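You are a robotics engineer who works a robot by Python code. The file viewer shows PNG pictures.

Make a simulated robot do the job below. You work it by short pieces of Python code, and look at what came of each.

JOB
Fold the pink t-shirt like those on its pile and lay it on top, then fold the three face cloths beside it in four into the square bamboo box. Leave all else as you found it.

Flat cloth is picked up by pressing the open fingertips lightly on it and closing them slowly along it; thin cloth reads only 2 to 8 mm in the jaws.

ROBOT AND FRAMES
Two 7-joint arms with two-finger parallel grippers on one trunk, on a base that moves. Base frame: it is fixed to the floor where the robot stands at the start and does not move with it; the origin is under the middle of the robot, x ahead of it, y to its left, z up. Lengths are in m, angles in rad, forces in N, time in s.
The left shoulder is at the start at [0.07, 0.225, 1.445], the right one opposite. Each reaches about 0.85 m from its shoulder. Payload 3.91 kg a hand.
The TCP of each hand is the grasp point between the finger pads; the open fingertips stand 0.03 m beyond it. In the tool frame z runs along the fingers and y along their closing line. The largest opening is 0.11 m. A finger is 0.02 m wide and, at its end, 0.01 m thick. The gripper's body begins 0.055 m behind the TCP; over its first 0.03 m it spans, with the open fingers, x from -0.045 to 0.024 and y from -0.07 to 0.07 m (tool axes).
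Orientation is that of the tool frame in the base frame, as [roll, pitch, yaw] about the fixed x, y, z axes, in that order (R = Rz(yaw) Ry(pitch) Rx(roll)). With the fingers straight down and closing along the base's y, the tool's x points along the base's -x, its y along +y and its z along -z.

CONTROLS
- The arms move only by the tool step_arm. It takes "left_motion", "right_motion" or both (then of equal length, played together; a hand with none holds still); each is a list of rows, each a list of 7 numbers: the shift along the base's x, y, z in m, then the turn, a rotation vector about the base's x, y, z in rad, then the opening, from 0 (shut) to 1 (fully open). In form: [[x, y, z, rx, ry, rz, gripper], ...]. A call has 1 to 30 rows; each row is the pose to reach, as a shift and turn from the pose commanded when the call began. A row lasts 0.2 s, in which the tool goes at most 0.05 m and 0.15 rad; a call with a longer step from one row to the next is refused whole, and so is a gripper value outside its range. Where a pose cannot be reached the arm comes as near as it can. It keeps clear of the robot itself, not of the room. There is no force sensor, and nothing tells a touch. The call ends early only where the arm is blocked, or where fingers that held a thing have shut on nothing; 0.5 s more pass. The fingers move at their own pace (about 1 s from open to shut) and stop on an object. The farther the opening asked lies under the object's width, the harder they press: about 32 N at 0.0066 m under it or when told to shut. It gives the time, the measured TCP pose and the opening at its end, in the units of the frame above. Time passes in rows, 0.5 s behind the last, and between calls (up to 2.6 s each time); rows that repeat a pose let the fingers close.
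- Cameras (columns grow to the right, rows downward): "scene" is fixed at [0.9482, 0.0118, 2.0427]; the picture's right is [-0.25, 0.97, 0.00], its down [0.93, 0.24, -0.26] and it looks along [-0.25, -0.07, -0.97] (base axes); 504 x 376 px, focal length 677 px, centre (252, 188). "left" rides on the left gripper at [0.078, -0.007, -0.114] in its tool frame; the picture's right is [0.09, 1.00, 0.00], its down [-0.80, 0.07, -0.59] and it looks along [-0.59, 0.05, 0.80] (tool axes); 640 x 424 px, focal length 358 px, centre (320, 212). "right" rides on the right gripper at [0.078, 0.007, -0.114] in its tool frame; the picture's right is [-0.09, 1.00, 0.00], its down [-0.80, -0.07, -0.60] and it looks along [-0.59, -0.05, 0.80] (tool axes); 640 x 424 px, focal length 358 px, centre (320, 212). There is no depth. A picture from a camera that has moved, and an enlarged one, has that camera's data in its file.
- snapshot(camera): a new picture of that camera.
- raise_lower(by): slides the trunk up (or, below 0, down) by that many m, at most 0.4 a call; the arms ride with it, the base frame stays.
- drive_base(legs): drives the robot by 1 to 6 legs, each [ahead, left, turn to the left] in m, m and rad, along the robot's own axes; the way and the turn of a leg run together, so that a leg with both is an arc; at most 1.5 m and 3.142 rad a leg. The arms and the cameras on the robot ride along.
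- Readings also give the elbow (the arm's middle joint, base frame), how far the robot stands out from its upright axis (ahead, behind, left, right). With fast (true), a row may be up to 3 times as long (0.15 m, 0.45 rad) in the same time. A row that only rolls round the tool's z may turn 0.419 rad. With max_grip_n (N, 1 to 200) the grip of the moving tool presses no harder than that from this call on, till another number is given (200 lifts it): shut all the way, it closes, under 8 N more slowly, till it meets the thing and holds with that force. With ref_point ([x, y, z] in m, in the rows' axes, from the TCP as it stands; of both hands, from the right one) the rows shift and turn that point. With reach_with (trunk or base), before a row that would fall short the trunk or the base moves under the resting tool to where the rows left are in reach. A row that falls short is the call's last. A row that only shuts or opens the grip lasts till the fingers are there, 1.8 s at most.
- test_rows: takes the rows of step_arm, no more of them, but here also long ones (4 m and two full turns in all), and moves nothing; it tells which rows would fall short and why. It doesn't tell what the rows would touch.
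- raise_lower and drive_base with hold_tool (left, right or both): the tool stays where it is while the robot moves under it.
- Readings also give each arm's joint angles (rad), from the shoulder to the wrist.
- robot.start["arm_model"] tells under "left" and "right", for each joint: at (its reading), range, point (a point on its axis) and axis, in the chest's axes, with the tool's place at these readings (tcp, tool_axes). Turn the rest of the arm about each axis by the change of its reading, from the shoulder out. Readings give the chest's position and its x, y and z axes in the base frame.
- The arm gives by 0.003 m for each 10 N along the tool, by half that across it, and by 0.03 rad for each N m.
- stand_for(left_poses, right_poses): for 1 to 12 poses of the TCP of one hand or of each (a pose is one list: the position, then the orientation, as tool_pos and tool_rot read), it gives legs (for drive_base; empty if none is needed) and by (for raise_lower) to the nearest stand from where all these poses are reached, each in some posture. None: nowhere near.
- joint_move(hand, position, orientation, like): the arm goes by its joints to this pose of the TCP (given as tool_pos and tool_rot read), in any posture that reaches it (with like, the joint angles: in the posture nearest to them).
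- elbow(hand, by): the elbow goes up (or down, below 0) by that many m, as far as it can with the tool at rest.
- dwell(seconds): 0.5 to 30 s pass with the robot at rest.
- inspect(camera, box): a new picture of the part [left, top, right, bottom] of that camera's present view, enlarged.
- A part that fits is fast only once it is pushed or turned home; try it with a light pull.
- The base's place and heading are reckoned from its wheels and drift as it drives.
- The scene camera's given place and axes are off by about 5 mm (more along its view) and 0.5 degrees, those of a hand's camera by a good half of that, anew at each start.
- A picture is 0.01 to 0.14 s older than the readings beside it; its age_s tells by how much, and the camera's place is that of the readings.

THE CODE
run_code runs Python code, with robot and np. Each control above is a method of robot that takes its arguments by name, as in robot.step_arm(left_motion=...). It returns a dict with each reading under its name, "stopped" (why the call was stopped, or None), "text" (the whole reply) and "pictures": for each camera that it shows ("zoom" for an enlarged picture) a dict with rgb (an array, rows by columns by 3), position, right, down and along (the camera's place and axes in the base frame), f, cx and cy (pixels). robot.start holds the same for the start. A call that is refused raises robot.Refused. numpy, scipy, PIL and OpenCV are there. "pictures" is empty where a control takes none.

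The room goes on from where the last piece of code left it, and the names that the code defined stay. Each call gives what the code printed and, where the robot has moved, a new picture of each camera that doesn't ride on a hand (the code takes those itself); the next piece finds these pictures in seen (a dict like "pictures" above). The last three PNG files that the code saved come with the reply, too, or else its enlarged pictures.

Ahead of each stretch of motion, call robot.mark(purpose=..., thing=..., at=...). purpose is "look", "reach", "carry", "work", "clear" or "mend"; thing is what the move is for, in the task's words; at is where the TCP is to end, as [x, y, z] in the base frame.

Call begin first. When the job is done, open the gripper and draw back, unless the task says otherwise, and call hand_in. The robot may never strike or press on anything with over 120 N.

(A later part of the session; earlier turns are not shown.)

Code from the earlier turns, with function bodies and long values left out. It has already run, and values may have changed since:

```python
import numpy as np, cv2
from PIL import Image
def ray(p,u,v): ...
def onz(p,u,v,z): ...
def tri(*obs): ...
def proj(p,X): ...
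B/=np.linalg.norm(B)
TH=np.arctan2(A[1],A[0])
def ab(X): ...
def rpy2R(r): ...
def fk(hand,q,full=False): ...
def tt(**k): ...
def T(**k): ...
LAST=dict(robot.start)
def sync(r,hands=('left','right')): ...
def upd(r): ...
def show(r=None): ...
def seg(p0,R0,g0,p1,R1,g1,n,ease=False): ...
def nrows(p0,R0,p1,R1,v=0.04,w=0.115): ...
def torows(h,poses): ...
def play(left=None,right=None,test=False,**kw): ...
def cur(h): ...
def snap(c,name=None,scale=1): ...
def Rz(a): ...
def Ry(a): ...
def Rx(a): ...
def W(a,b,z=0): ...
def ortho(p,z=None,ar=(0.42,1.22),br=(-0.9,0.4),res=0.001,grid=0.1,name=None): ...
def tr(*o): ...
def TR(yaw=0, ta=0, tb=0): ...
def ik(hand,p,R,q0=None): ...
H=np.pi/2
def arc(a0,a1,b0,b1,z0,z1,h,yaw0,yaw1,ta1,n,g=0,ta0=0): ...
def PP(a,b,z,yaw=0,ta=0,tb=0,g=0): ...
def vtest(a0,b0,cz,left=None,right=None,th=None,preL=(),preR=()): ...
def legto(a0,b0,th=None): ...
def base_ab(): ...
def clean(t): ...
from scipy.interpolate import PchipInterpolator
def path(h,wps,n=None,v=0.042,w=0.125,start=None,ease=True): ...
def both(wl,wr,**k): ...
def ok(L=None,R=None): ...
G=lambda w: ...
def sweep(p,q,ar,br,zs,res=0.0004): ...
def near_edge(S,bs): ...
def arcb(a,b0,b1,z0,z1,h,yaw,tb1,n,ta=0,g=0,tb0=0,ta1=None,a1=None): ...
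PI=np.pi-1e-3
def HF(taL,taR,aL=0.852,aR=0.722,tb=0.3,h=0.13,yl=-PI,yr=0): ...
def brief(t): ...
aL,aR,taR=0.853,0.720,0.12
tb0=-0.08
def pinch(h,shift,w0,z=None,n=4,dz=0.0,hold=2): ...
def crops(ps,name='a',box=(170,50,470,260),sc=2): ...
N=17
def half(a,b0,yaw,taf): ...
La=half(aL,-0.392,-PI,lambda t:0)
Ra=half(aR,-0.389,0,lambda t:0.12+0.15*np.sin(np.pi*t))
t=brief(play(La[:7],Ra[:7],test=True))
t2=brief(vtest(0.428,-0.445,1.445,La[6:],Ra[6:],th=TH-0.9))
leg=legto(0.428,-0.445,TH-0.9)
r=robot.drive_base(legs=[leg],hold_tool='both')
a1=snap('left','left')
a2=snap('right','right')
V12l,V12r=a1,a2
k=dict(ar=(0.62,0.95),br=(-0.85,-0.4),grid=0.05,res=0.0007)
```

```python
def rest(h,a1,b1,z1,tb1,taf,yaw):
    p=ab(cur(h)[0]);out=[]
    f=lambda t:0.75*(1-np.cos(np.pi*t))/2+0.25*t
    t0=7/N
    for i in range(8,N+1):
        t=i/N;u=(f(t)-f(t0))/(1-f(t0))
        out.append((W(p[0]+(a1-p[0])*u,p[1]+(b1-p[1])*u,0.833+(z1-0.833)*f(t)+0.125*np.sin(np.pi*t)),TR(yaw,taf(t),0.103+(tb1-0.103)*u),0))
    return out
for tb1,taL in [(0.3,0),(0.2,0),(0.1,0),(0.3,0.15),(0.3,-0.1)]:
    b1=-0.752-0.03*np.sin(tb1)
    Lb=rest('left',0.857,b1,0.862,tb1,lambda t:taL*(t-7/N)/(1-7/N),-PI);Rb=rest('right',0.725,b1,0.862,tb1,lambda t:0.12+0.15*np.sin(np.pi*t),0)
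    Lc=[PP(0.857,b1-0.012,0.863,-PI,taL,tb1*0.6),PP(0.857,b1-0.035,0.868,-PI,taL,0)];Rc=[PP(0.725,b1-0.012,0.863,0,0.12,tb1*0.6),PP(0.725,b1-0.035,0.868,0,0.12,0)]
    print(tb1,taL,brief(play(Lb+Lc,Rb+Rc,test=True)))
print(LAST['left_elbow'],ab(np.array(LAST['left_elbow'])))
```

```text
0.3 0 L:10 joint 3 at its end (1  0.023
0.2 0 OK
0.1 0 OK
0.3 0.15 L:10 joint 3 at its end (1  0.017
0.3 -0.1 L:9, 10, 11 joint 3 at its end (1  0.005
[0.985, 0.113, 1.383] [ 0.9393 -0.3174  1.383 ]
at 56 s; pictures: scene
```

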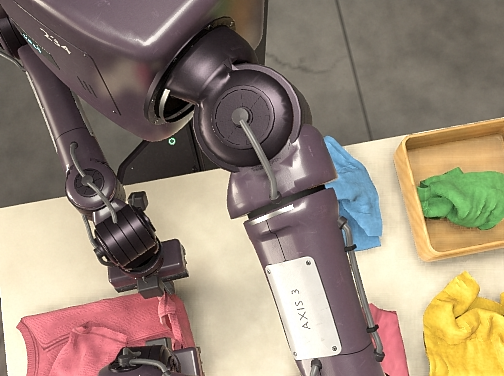

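```python
tb1=0.2;b1=-0.752-0.03*np.sin(tb1)
Lb=rest('left',0.857,b1,0.858,tb1,lambda t:0,-PI);Rb=rest('right',0.725,b1,0.858,tb1,lambda t:0.12+0.15*np.sin(np.pi*t),0)
if ok(Lb,Rb):
    robot.mark(purpose='work',thing='pink t-shirt, fold hem up to the collar',at=Rb[-1][0].tolist())
    r=play(Lb,Rb);show()
    V13l=snap('left','left',1.6);V13r=snap('right','right',1.6)
    k=dict(ar=(0.62,0.95),br=(-0.85,-0.5),grid=0.05,res=0.0006)
    Image.fromarray(np.hstack([ortho(V13l,z=0.812,**k),ortho(V13r,z=0.812,**k)])).save('a.png')
```

```text
left [ 1.0995 -0.3233  0.857 ] ab [ 0.857  -0.7609  0.857 ] [-2.939 -0.005  0.443] w 0.0024 err [ 0.0012 -0.0027 -0.001 ] q [1.035, -0.175, -2.384, 0.253, -1.028, 0.447, 0.058]
right [ 0.9788 -0.3788  0.8587] ab [ 0.7241 -0.7597  0.8587] [ 2.946  0.124 -2.702] w 0.0073 err [-0.     -0.002   0.0007] q [0.234, -0.122, -0.387, 1.026, -0.611, -1.206, 0.086]
t 59.2 stopped None base [0.5754, -0.2192, -0.447] chest [0.5832, -0.2229, 1.4443]
at 60 s; pictures: scene, left.png, right.png, a.png
```

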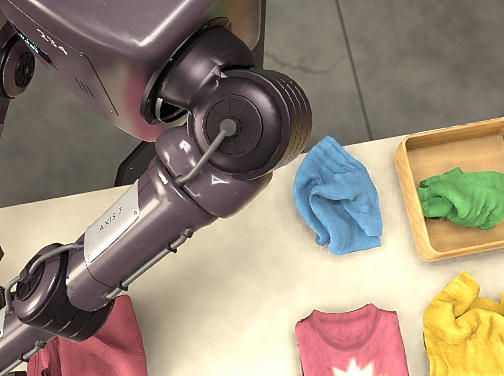

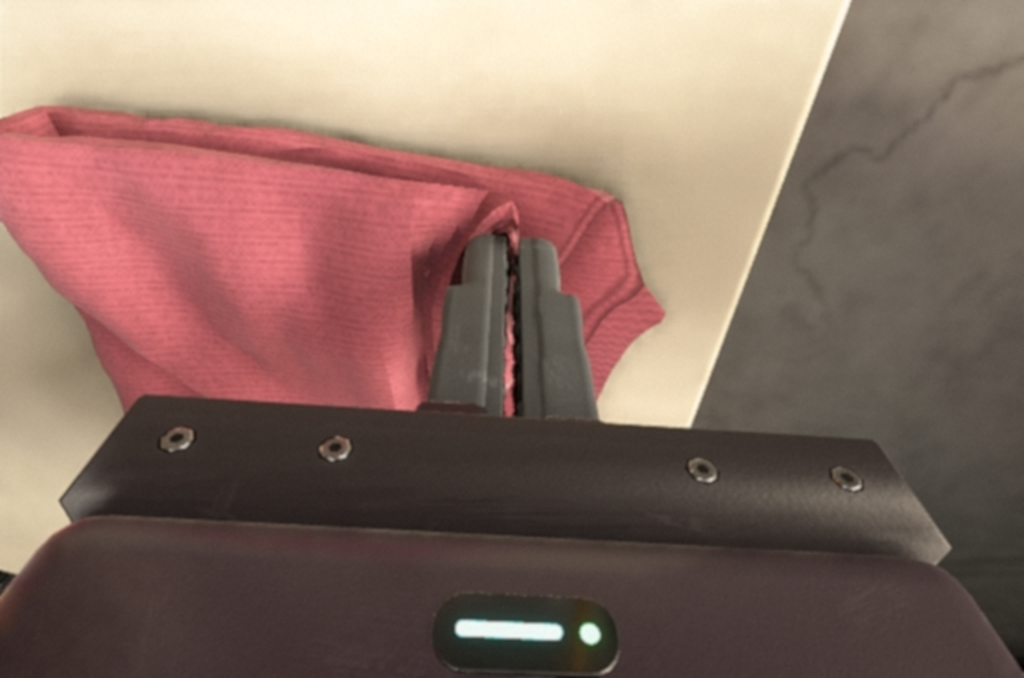

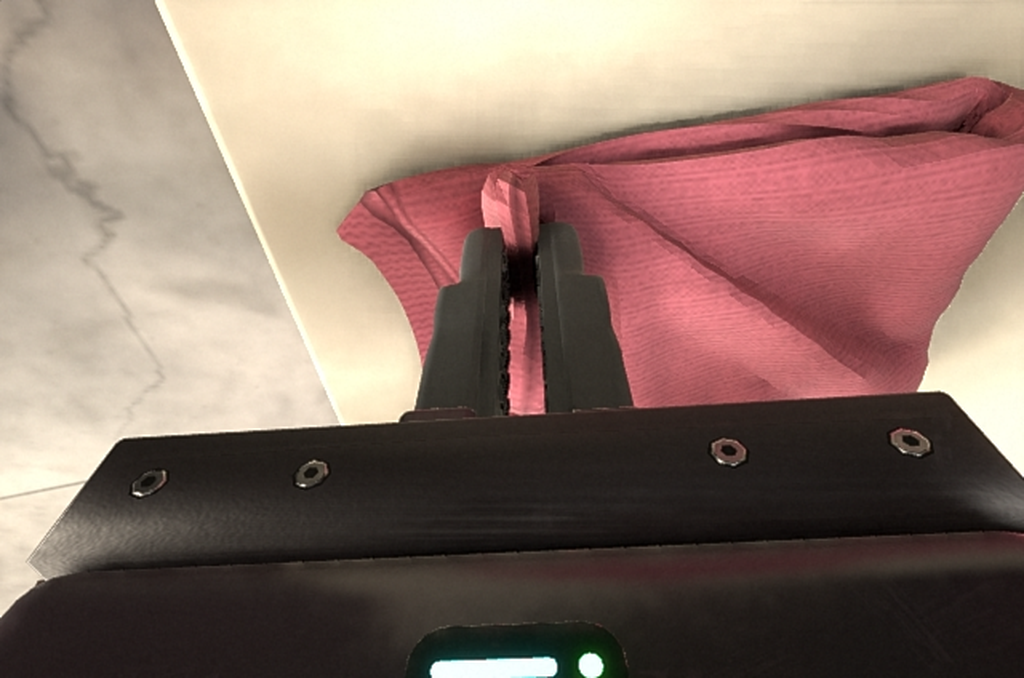

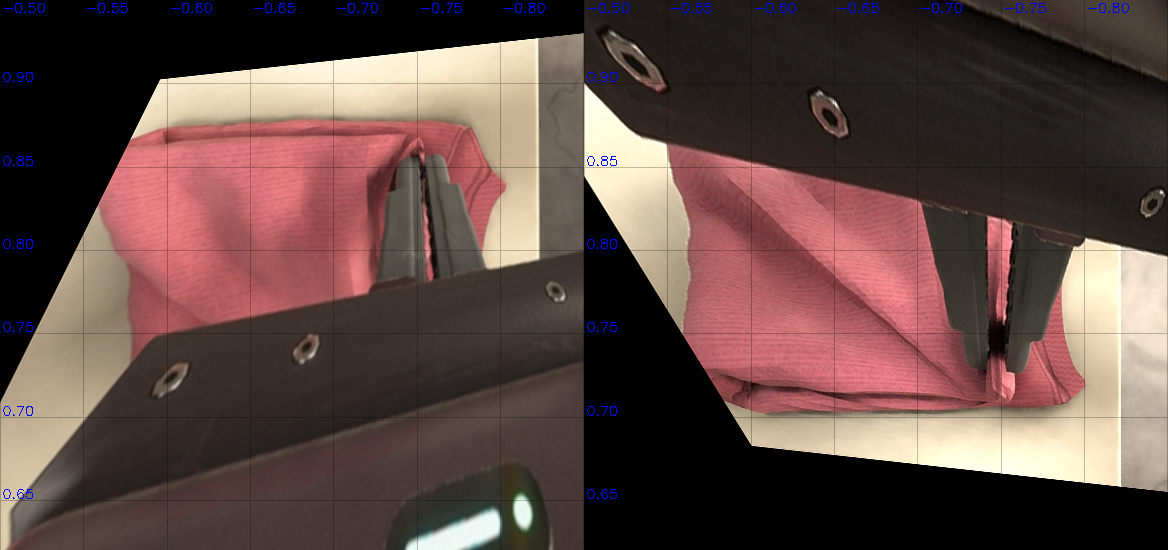

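```python
def PT(a,b,z,yaw=0,ta=0,tb=0,g=0):
    R=TR(yaw,ta,tb);return (W(a,b,z)-R[:,2]*0.03,R,g)
Lc=[PT(0.858,-0.765,0.829,-PI,0,0.14),PT(0.859,-0.775,0.829,-PI,0,0.08),PT(0.860,-0.781,0.828,-PI,0,0.05)]
Rc=[PT(0.728,-0.760,0.829,0,0.12,0.16),PT(0.728,-0.766,0.828,0,0.12,0.12),PT(0.728,-0.769,0.827,0,0.12,0.10)]
for db,z,tb,w in [(0.003,0.827,0.03,0.016),(0.010,0.827,0.0,0.03),(0.020,0.827,-0.05,0.035),(0.034,0.828,-0.10,0.035),(0.046,0.834,-0.15,0.035),(0.05,0.855,-0.15,0.035),(0.04,0.88,-0.12,0.04)]:
    Lc.append(PT(0.860,-0.781-db,z,-PI,0,tb,G(w)));Rc.append(PT(0.728,-0.769-db,z,0,0.12,tb+0.05,G(w)))
if ok(Lc,Rc):
    robot.mark(purpose='work',thing='pink t-shirt, fold hem up to the collar',at=Rc[2][0].tolist())
    r=play(Lc[:3],Rc[:3])
    robot.mark(purpose='clear',thing='pink t-shirt, hem',at=Rc[-1][0].tolist())
    r=play(Lc[3:],Rc[3:]);show()
    V14l=snap('left','left',1.6);V14r=snap('right','right',1.6)
    k=dict(ar=(0.62,0.95),br=(-0.85,-0.5),grid=0.05,res=0.0006)
    Image.fromarray(np.hstack([ortho(V14l,z=0.815,**k),ortho(V14r,z=0.815,**k)])).save('a.png')
```

```text
left [ 1.1266 -0.3741  0.9106] ab [ 0.8598 -0.8185  0.9106] [3.021 0.    0.443] w 0.0404 err [ 0.0003 -0.001   0.0008] q [1.216, 0.206, -1.981, 0.897, -0.86, -0.005, 0.087]
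right [ 0.9989 -0.4234  0.9097] ab [ 0.7233 -0.8086  0.9097] [-3.072  0.122 -2.704] w 0.0404 err [-0.0003 -0.0021 -0.    ] q [0.237, 0.017, -0.585, 1.288, -0.45, -1.311, 0.141]
t 64.2 stopped None base [0.5753, -0.2192, -0.447] chest [0.5837, -0.2228, 1.4443]
at 64 s; pictures: scene, left.png, right.png, a.png
```

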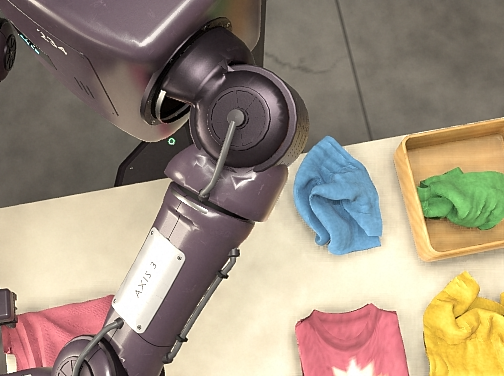

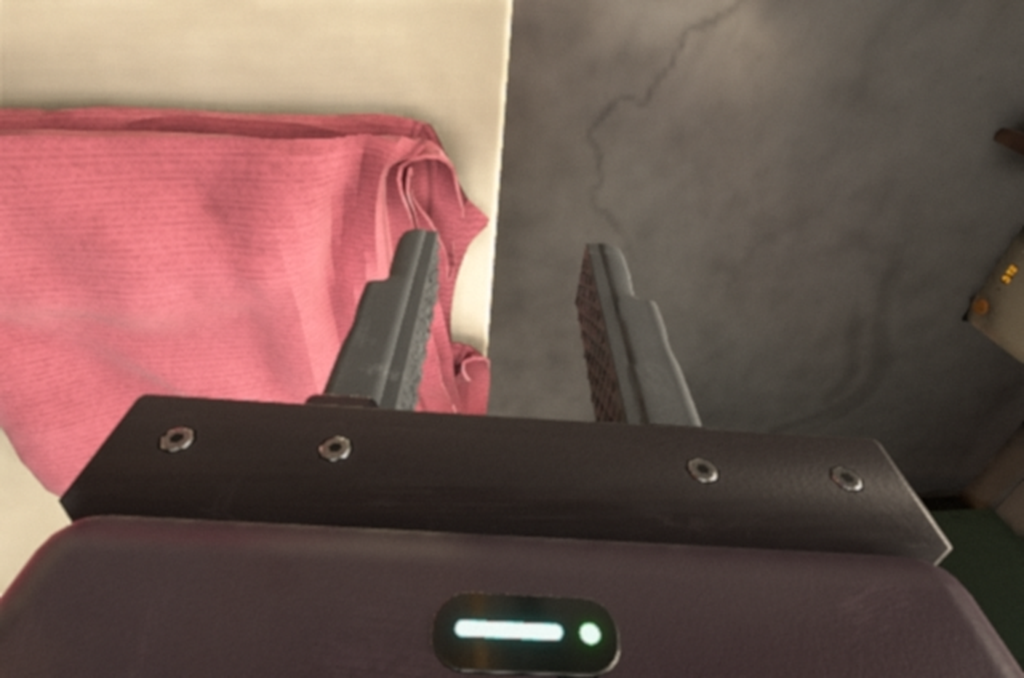

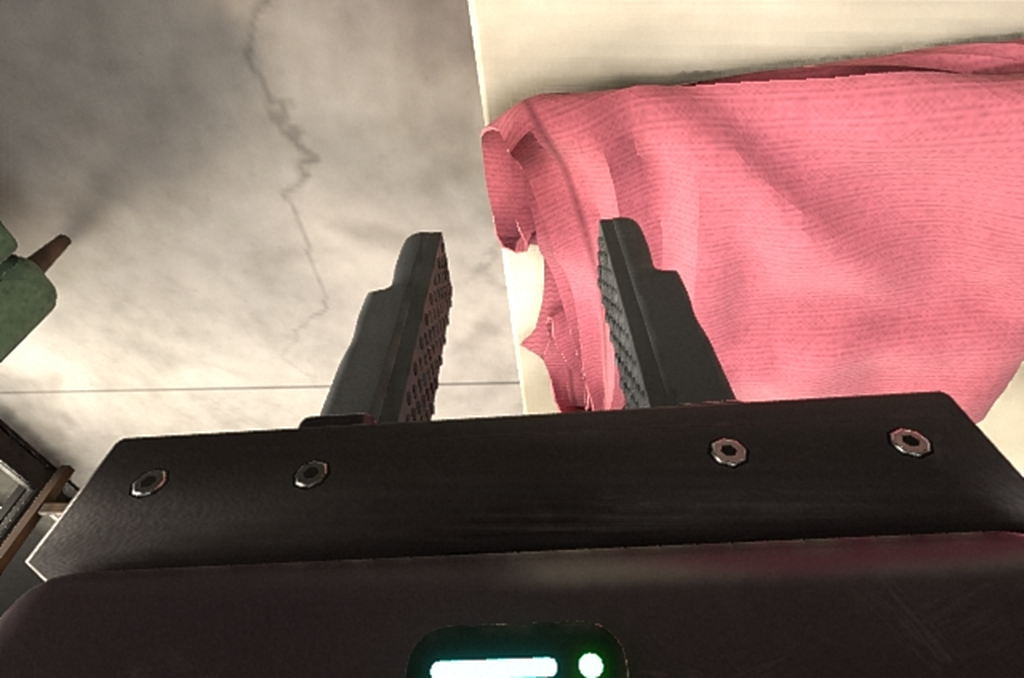

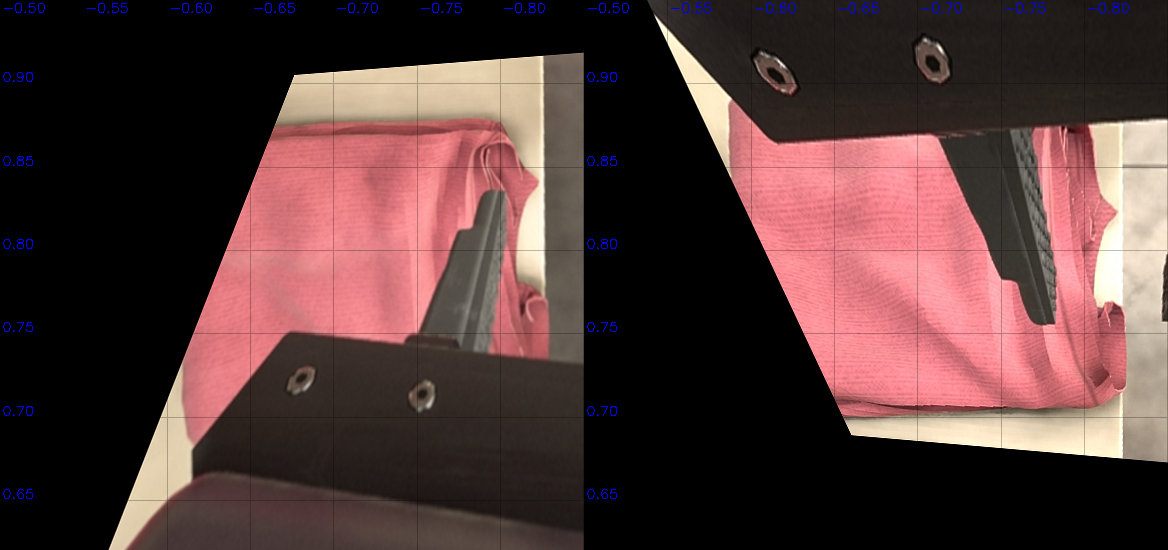

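```python
w0=0.048
L,Rm=both([PP(0.858,-0.72,0.915,-PI,0,-0.13,G(w0)),PT(0.853,-0.612,0.865,-PI,0,-0.15,G(w0))],[PP(0.722,-0.72,0.915,0,0.15,-0.1,G(w0)),PT(0.724,-0.615,0.865,0,0.15,-0.15,G(w0))])
t=brief(play(L+[PT(0.853,-0.612,0.803,-PI,0,-0.15)],Rm+[PT(0.724,-0.615,0.803,0,0.15,-0.15)],test=True));print(t)
if t=='OK':
    robot.mark(purpose='reach',thing='folded pink t-shirt',at=Rm[-1][0].tolist())
    r=play(L,Rm);show()
    V15l=snap('left','left',1.6);V15r=snap('right','right',1.6)
    k=dict(ar=(0.62,0.95),br=(-0.85,-0.5),grid=0.05,res=0.0006)
    Image.fromarray(np.hstack([ortho(V15l,z=0.812,**k),ortho(V15r,z=0.812,**k)])).save('a.png')
```

```text
OK
left [ 1.0306 -0.1871  0.8951] ab [ 0.8527 -0.6084  0.8951] [2.997 0.004 0.445] w 0.0484 err [ 0.0001 -0.0009  0.0004] q [1.164, 0.852, -2.063, 1.663, -0.628, -0.335, 0.017]
right [ 0.9117 -0.2478  0.8944] ab [ 0.7192 -0.6126  0.8944] [-2.995  0.15  -2.702] w 0.0484 err [ 0.0006 -0.0021  0.0001] q [0.215, 0.028, -1.229, 1.381, -0.089, -1.332, 0.442]
t 66.0 stopped None base [0.5753, -0.2192, -0.447] chest [0.5831, -0.2211, 1.4443]
at 66 s; pictures: scene, left.png, right.png, a.png
```

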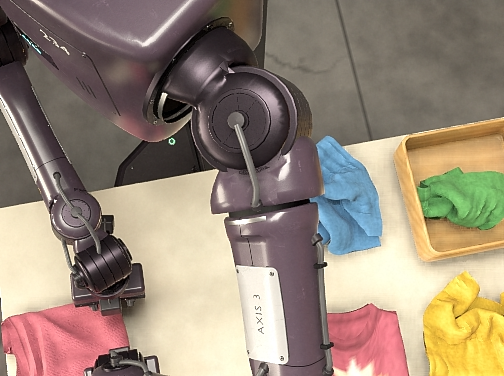

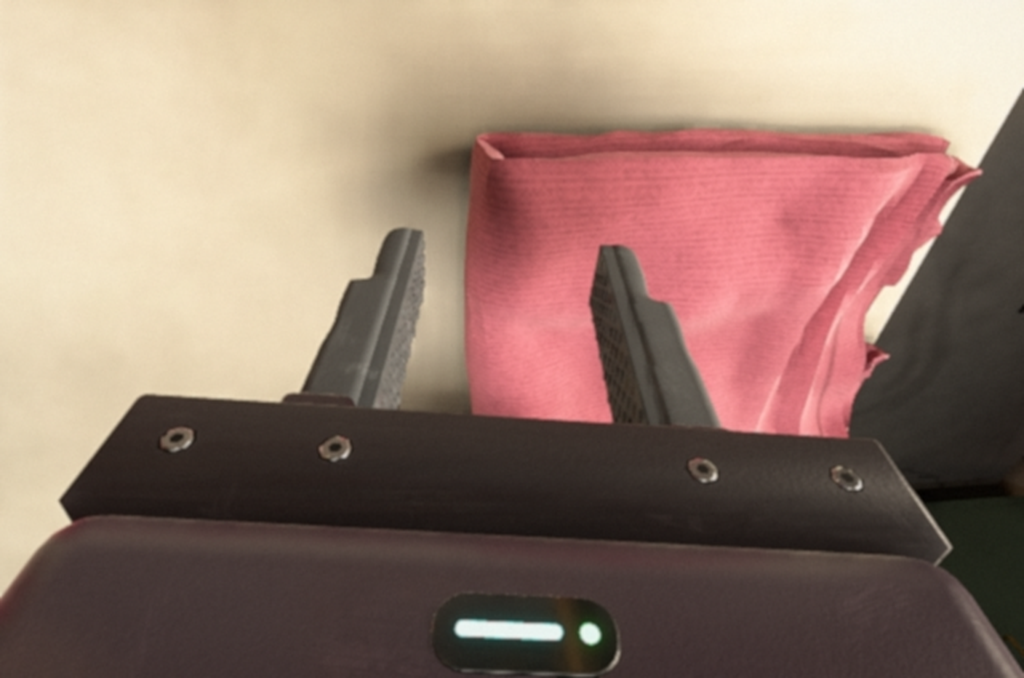

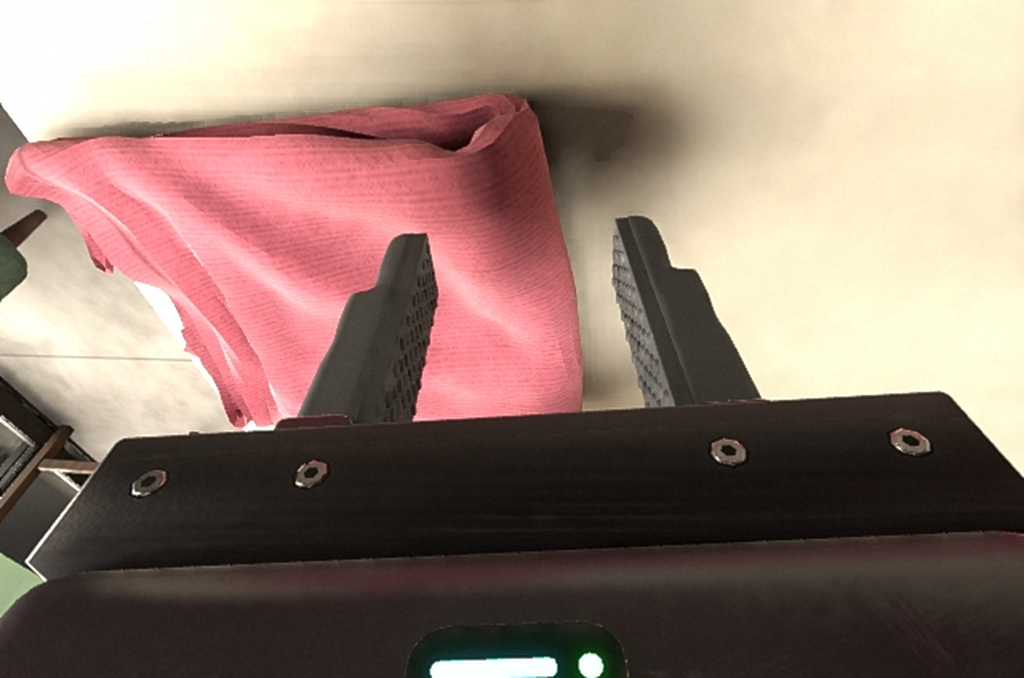

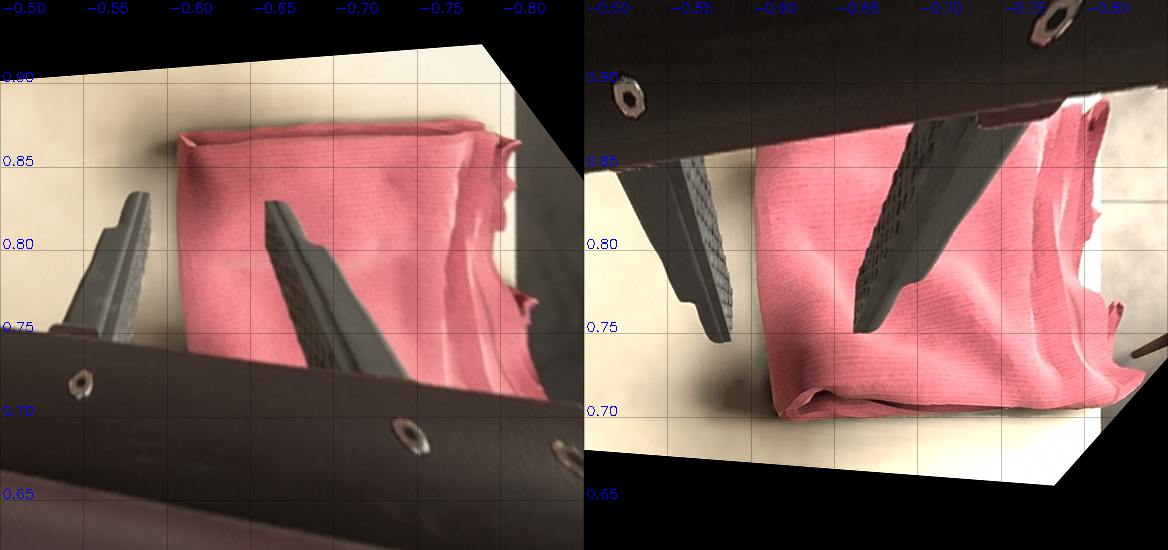

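```python
def pair(a,b,z,phi,ta,half=0.064,splay=0.07,g=0):
    # two fingertips side by side about (a,b,z); phi = heading of the pair rel. to table; ta = lean ahead
    Rp=Rz(phi);out=[]
    for sgn,yaw in((1,-H),(-1,H)):
        R=Rp@TR(yaw,ta,-sgn*splay);tip=W(a,b,z)+Rp@B*half*sgn
        out.append((tip-R[:,2]*0.03,R,g))
    return out
bs=base_ab();dth=bs[2]
am,bm=bs[0]+0.33*np.cos(dth),bs[1]+0.33*np.sin(dth)
lift=[pair(0.787,-0.65,0.87,-H+0.002,0.15),pair(0.76,-0.68,0.97,-1.35,0.25),pair(0.70,-0.69,1.05,-1.1,0.42),pair(am,bm,1.07,dth,0.5)]
lay=[pair(0.78,-0.22,1.05,0,0.45),pair(0.82,-0.22,1.015,0,0.35),pair(0.88,-0.22,0.955,0,0.15),pair(0.94,-0.22,0.905,0,-0.05),pair(0.985,-0.22,0.89,0,-0.15),pair(1.03,-0.22,0.90,0,0.0)]
x,y,h=LAST['robot x, y, heading']
fv=lambda Ls,a0,b0:[(Rz(h-TH)@(p-W(a0,b0))+np.array([x,y,0]),Rz(h-TH)@R,g) for p,R,g in Ls]
for a0 in(0.43,):
    Lt=[PT(0.851,-0.623,0.803,-PI,0,-0.15)]+[p[0] for p in lift]+fv([p[0] for p in lay],a0,-0.22)
    Rt=[PT(0.723,-0.63,0.803,0,0.15,-0.15)]+[p[1] for p in lift]+fv([p[1] for p in lay],a0,-0.22)
    print(clean(play(Lt,Rt,test=True)))
```

```text
every row is in reach
at 66 s; pictures: scene
```

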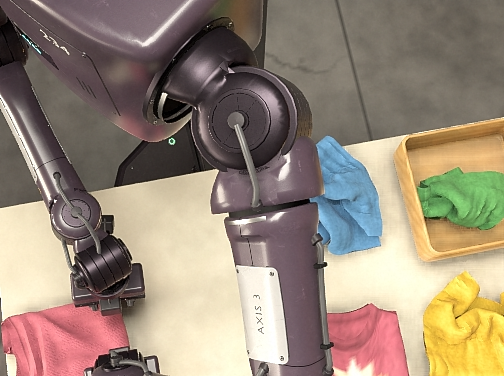

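```python
w0=0.040
L,Rm=both([PT(0.851,-0.622,0.835,-PI,0,-0.15,G(w0)),PT(0.851,-0.622,0.8035,-PI,0,-0.15,G(w0))],[PT(0.724,-0.628,0.835,0,0.12,-0.15,G(w0)),PT(0.724,-0.628,0.8045,0,0.12,-0.15,G(w0))],v=0.018)
robot.mark(purpose='reach',thing='folded pink t-shirt',at=Rm[-1][0].tolist())
r=play(L,Rm);show()
a1=snap('left');a2=snap('right')
r=play(pinch('left',-B*0.011,w0,None,4,dz=-0.002),pinch('right',-B*0.011,w0,None,4,dz=-0.002));show()
b1=snap('left');b2=snap('right')
crops([a1,a2,b1,b2])
```

```text
left [ 1.0323 -0.197   0.8352] ab [ 0.85   -0.6181  0.8352] [ 2.99  -0.003  0.445] w 0.0404 err [-0.0007 -0.0009  0.002 ] q [1.051, 0.702, -2.093, 1.435, -0.506, -0.291, -0.014]
right [ 0.9172 -0.2573  0.8362] ab [ 0.7202 -0.6236  0.8362] [-2.99   0.122 -2.7  ] w 0.0405 err [-0.0002 -0.0002  0.0023] q [0.243, -0.04, -1.236, 1.126, -0.077, -1.178, 0.426]
t 67.3 stopped None base [0.5754, -0.2192, -0.447] chest [0.5816, -0.2203, 1.4443]
left [ 1.0377 -0.2074  0.8363] ab [ 0.8504 -0.6298  0.8363] [ 2.984 -0.002  0.442] w 0.0089 err [ 0.     -0.0014  0.0051] q [1.052, 0.675, -2.079, 1.407, -0.52, -0.278, -0.012]
right [ 0.9231 -0.2662  0.8362] ab [ 0.7217 -0.6341  0.8362] [-2.991  0.126 -2.7  ] w 0.0079 err [0.001  0.0009 0.0043] q [0.248, -0.031, -1.208, 1.126, -0.094, -1.168, 0.415]
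t 70.2 stopped None base [0.5754, -0.2191, -0.447] chest [0.5805, -0.2198, 1.4441]
at 70 s; pictures: scene, a.png
```

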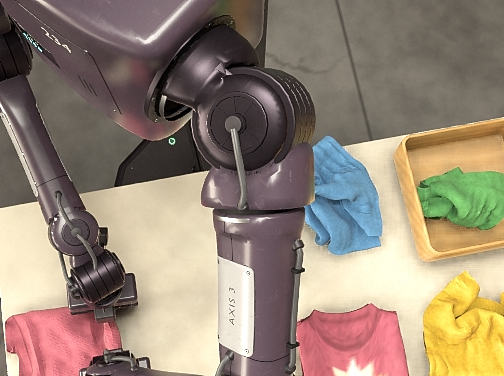

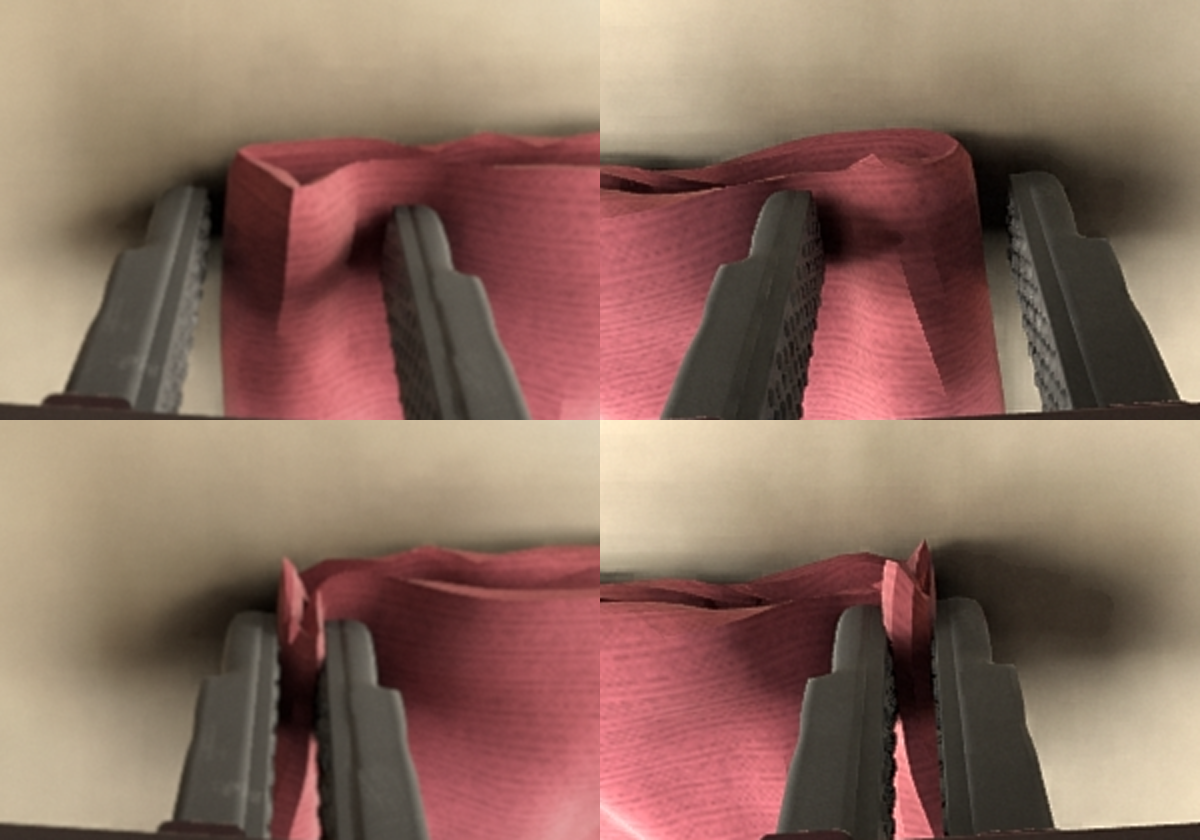

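```python
hw=0.0625
lift=[pair(0.788,-0.66,0.87,-H+0.002,0.15,hw),pair(0.77,-0.70,0.97,-1.45,0.22,hw),pair(0.71,-0.705,1.045,-1.15,0.38,hw),pair(am,bm,1.07,dth,0.45,hw)]
# one time base for both hands, so their spacing stays
def pairpath(keys,n):
    keys=np.array(keys,float);d=np.r_[0,np.cumsum(np.maximum(np.linalg.norm(np.diff(keys[:,:3],axis=0),axis=1),0.25*np.abs(np.diff(keys[:,3:5],axis=0)).max(1))+1e-3)]
    f=PchipInterpolator(d,keys,axis=0);u=np.arange(1,n+1)/n;u=0.55*u+0.45*(3*u*u-2*u**3)
    o=[pair(*f(x*d[-1])) for x in u];return [p[0] for p in o],[p[1] for p in o]
L,Rm=pairpath([(0.788,-0.635,0.806,-H+0.002,0.15,hw,0.06),(0.788,-0.655,0.87,-H+0.002,0.15,hw,0.06),(0.775,-0.695,0.97,-1.48,0.22,hw,0.07),(0.715,-0.705,1.045,-1.17,0.38,hw,0.07),(am,bm,1.07,dth,0.45,hw,0.07)],16)
if ok(L,Rm):
    robot.mark(purpose='carry',thing='folded pink t-shirt',at=W(0.985,-0.285,0.92).tolist())
    r=play(L,Rm);show()
    a1=snap('left','left');a2=snap('right','right')
```

```text
left [ 0.8885 -0.3001  1.0973] ab [ 0.676  -0.6501  1.0973] [2.691 0.061 1.093] w 0.0079 err [-0.0006 -0.0021  0.0004] q [1.473, 0.351, -1.951, 2.334, -1.471, -0.791, 2.023]
right [ 0.833  -0.4172  1.0977] ab [ 0.5759 -0.7324  1.0977] [-2.689  0.063 -1.99 ] w 0.0076 err [-0.0002 -0.0027  0.0008] q [1.763, 0.197, -2.187, 2.367, -1.192, -0.689, 2.103]
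t 76.2 stopped None base [0.5754, -0.2191, -0.447] chest [0.5822, -0.2231, 1.4454]
at 77 s; pictures: scene, left.png, right.png
```

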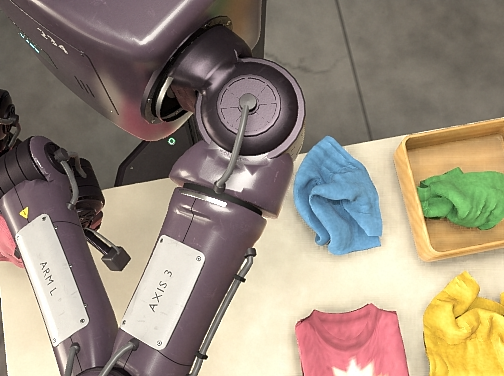

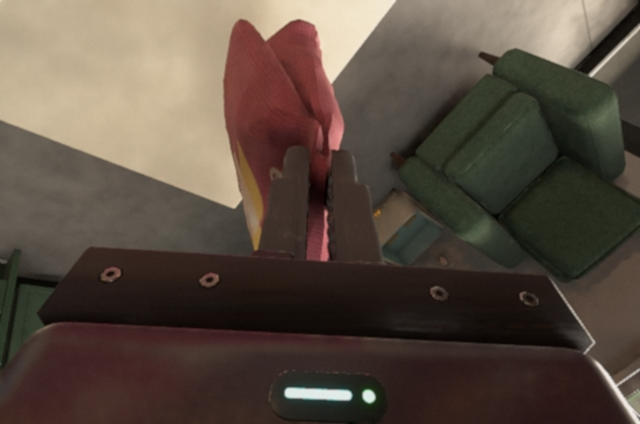

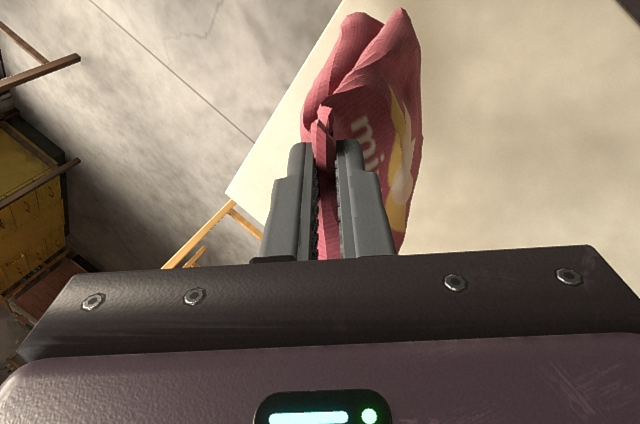

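```python
lay=[(0.78,-0.22,1.05,0,0.42,hw,0.07),(0.82,-0.22,1.015,0,0.35,hw,0.07),(0.88,-0.22,0.955,0,0.15,hw,0.07),(0.94,-0.22,0.905,0,-0.05,hw,0.07),(0.985,-0.22,0.89,0,-0.15,hw,0.07),(1.03,-0.22,0.90,0,0.0,hw,0.07)]
L,Rm=pairpath([(0.76,-0.22,1.07,0,0.45,hw,0.07)]+lay,16)
t=brief(vtest(0.43,-0.22,1.445,L,Rm));print(t)
leg=legto(0.43,-0.22);print(leg)
r=robot.drive_base(legs=[leg]);upd(r);sync(r);show();print(base_ab())
V16l=snap('left','left',1.6);V16r=snap('right','right',1.6);S16=snap('scene')
```

```text
L:14 the arm would meet the 0.017 | R:14 the arm would meet the 0.003
[-0.09647710182985324, 0.209769750510055, 0.8871419150232807]
left [0.7479 0.1729 1.0973] ab [ 0.7503 -0.1622  1.0973] [2.691 0.061 1.962] w 0.0078 err [0. 0. 0.] q [1.473, 0.351, -1.953, 2.335, -1.471, -0.792, 2.021]
right [0.8016 0.0552 1.0978] ab [ 0.7487 -0.2916  1.0978] [-2.688  0.063 -1.119] w 0.0076 err [0. 0. 0.] q [1.761, 0.195, -2.187, 2.365, -1.194, -0.689, 2.105]
t 80.8 stopped None base [0.4856, -0.0143, 0.426] chest [0.4914, -0.0111, 1.4454]
[ 0.4332 -0.2198 -0.0141]
at 83 s; pictures: scene, left.png, right.png
```

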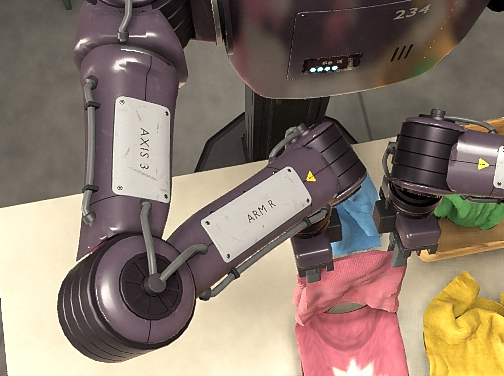

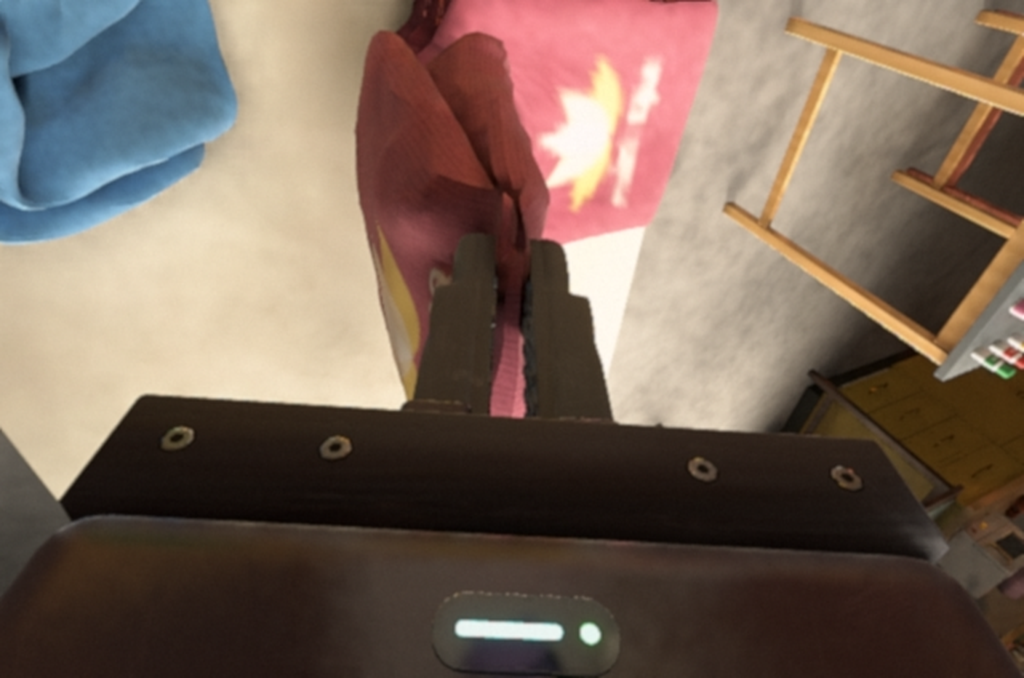

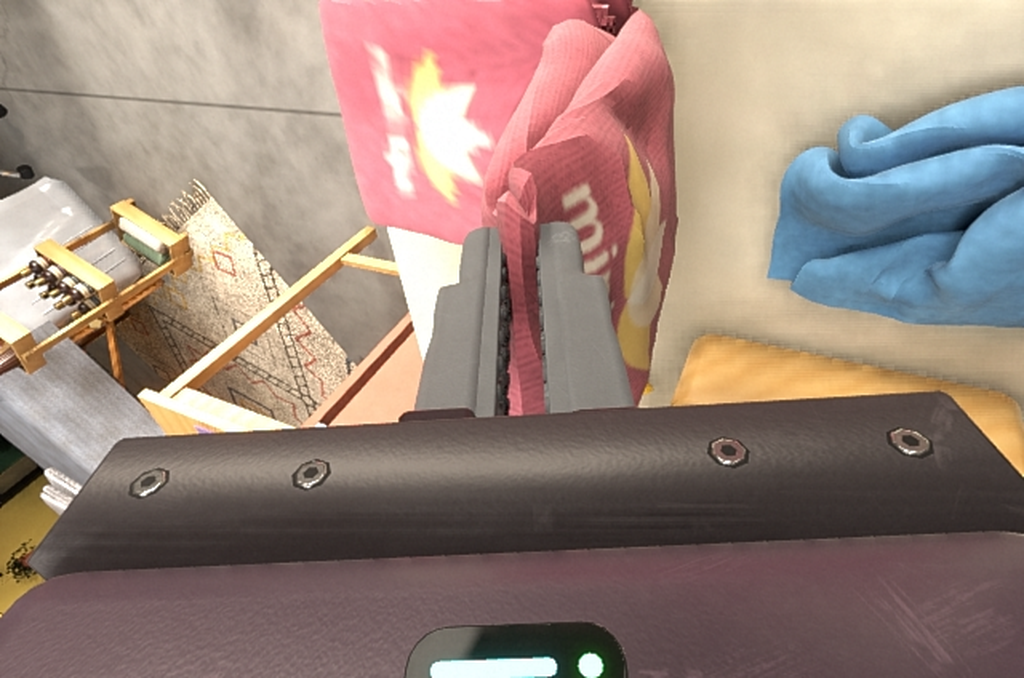

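```python
c1=tr((V16l,718/1.6,3/1.6),(V16r,369/1.6,222/1.6));c2=tr((V16l,652/1.6,224/1.6),(V16r,321/1.6,5/1.6))
k=dict(ar=(0.7,1.08),br=(-0.4,-0.05),grid=0.05,res=0.0007)
Image.fromarray(np.hstack([ortho(V16l,z=0.861,**k),ortho(V16r,z=0.861,**k),ortho(S16,z=0.861,**k)])).save('a.png')
z=robot.inspect(camera='scene',box=[270,220,440,345])
for sp,tae in[(0.07,-0.15),(0.12,-0.15),(0.12,-0.05),(0.16,-0.2),(0.07,0.0)]:
    lay=[(0.78,-0.22,1.05,0,0.42,hw,0.07),(0.82,-0.22,1.015,0,0.35,hw,0.07),(0.88,-0.22,0.955,0,0.15,hw,sp),(0.94,-0.22,0.905,0,tae/3,hw,sp),(0.985,-0.22,0.89,0,tae,hw,sp),(1.03,-0.22,0.90,0,0.05,hw,sp)]
    L,Rm=pairpath([(0.763,-0.227,1.07,0,0.45,hw,0.07)]+lay,16);print(sp,tae,brief(play(L,Rm,test=True)))
```

```text
[ 1.0214 -0.1494  0.8534] [0.0002 0.0002]
[ 1.0087 -0.3153  0.8548] [0.0023 0.0023]
0.07 -0.15 OK
0.12 -0.15 OK
0.12 -0.05 OK
0.16 -0.2 R:13, 14 joint 3 at its end (1  0.005
0.07 0.0 OK
at 83 s; pictures: scene, a.png
```

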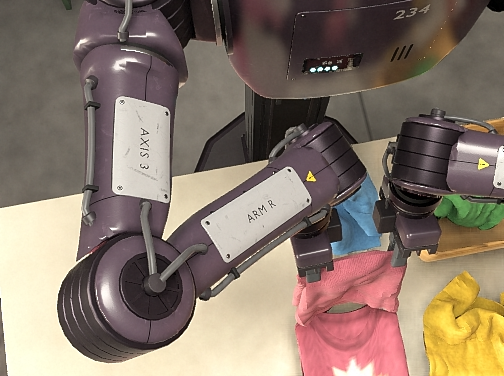

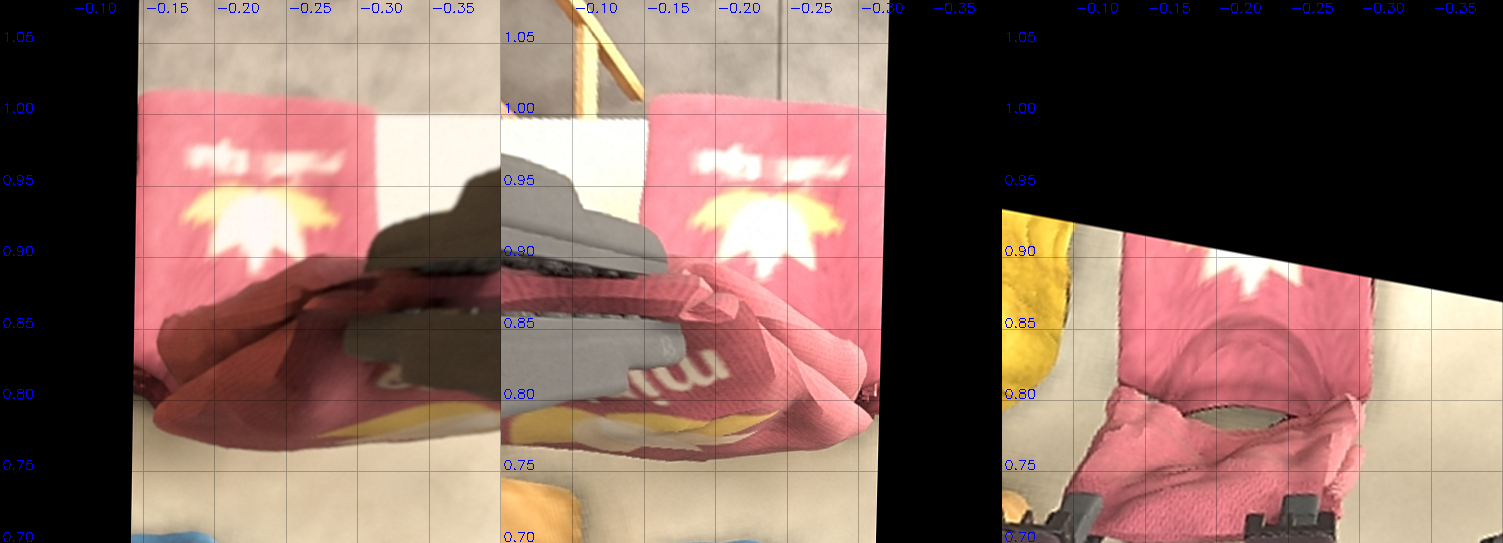

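```python
ph=-0.045;sp=0.08
keys=[(0.763,-0.227,1.07,-0.014,0.45,hw,0.07),(0.785,-0.225,1.042,ph,0.36,hw,0.07),(0.825,-0.226,1.007,ph,0.26,hw,sp),(0.88,-0.228,0.957,ph,0.12,hw,sp),(0.94,-0.231,0.908,ph,-0.05,hw,sp),(0.984,-0.233,0.886,ph,-0.15,hw,sp)]
L,Rm=pairpath(keys,18)
if ok(L,Rm):
    robot.mark(purpose='carry',thing='folded pink t-shirt onto its pile',at=Rm[-1][0].tolist())
    r=play(L[:9],Rm[:9]);show()
    V17l=snap('left','left',1.6);V17r=snap('right','right',1.6)
```

```text
left [0.8525 0.2214 0.9991] ab [ 0.8656 -0.1629  0.9991] [2.985 0.08  1.953] w 0.0078 err [0.0012 0.     0.0003] q [1.381, 0.468, -1.976, 1.742, -0.97, -0.37, 1.176]
right [0.9024 0.1012 0.9987] ab [ 0.8595 -0.2929  0.9987] [-2.983  0.08  -1.162] w 0.0076 err [ 0.0012 -0.0004 -0.0001] q [1.555, 0.36, -2.21, 1.773, -0.827, -0.281, 1.37]
t 86.0 stopped None base [0.4855, -0.0143, 0.426] chest [0.4936, -0.0111, 1.4472]
at 86 s; pictures: scene, left.png, right.png
```

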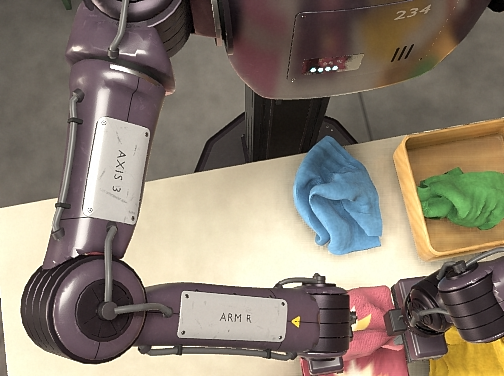

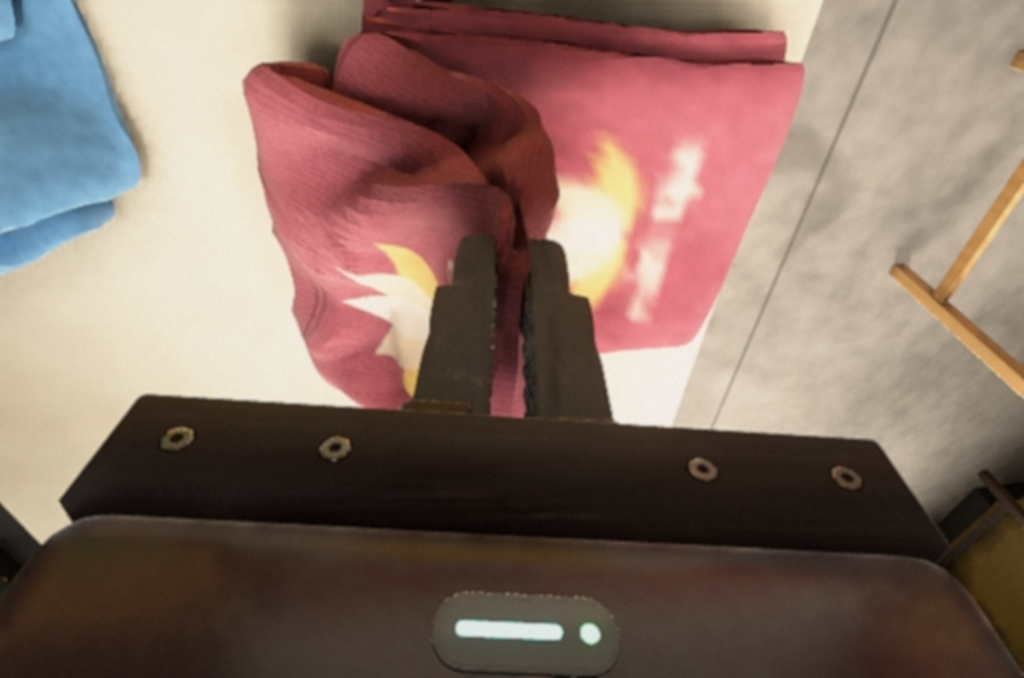

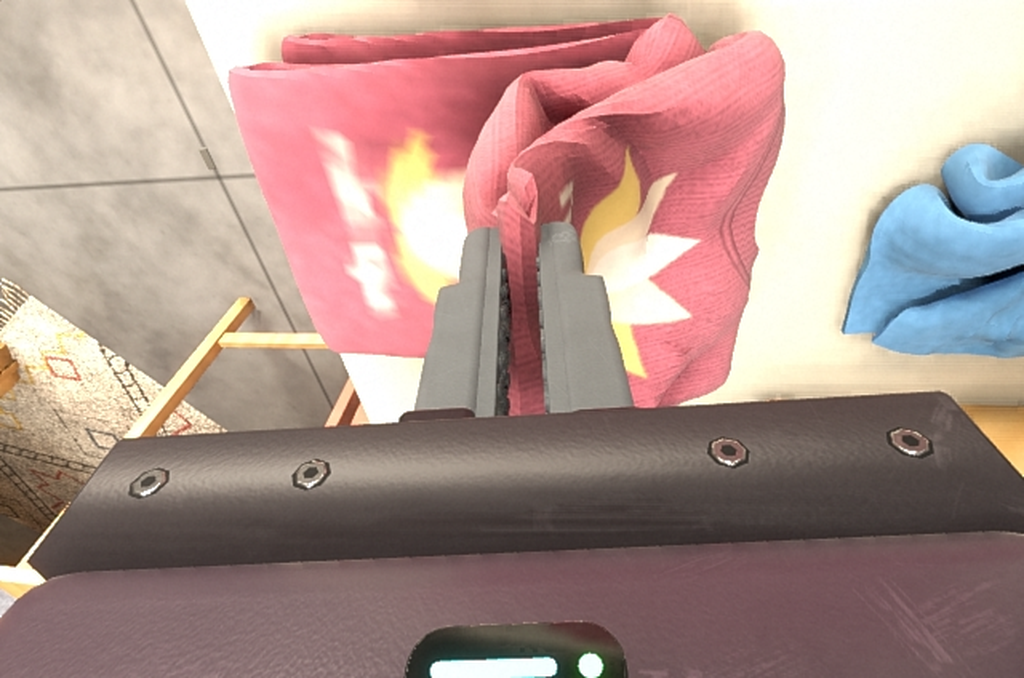

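```python
r=play(L[9:],Rm[9:]);show()
V18l=snap('left','left',1.6);V18r=snap('right','right',1.6)
k=dict(ar=(0.7,1.08),br=(-0.4,-0.05),grid=0.05,res=0.0007)
S18=snap('scene')
Image.fromarray(np.hstack([ortho(V18l,z=0.875,**k),ortho(V18r,z=0.875,**k),ortho(S18,z=0.875,**k)])).save('a.png')
```

```text
left [0.9727 0.2704 0.9148] ab [ 0.9952 -0.1698  0.9148] [-2.99   0.08   1.977] w 0.0076 err [ 0.0041  0.0003 -0.0008] q [1.148, -0.234, -2.454, 0.244, -0.922, 0.719, 0.827]
right [1.0212 0.1524 0.9145] ab [ 0.9888 -0.2972  0.9145] [ 2.995  0.077 -1.19 ] w 0.0075 err [ 0.0026  0.0021 -0.0011] q [1.19, -0.152, -2.302, 0.38, -0.96, 0.569, 0.833]
t 88.5 stopped None base [0.4855, -0.0143, 0.426] chest [0.494, -0.0109, 1.4457]
at 89 s; pictures: scene, left.png, right.png, a.png
```

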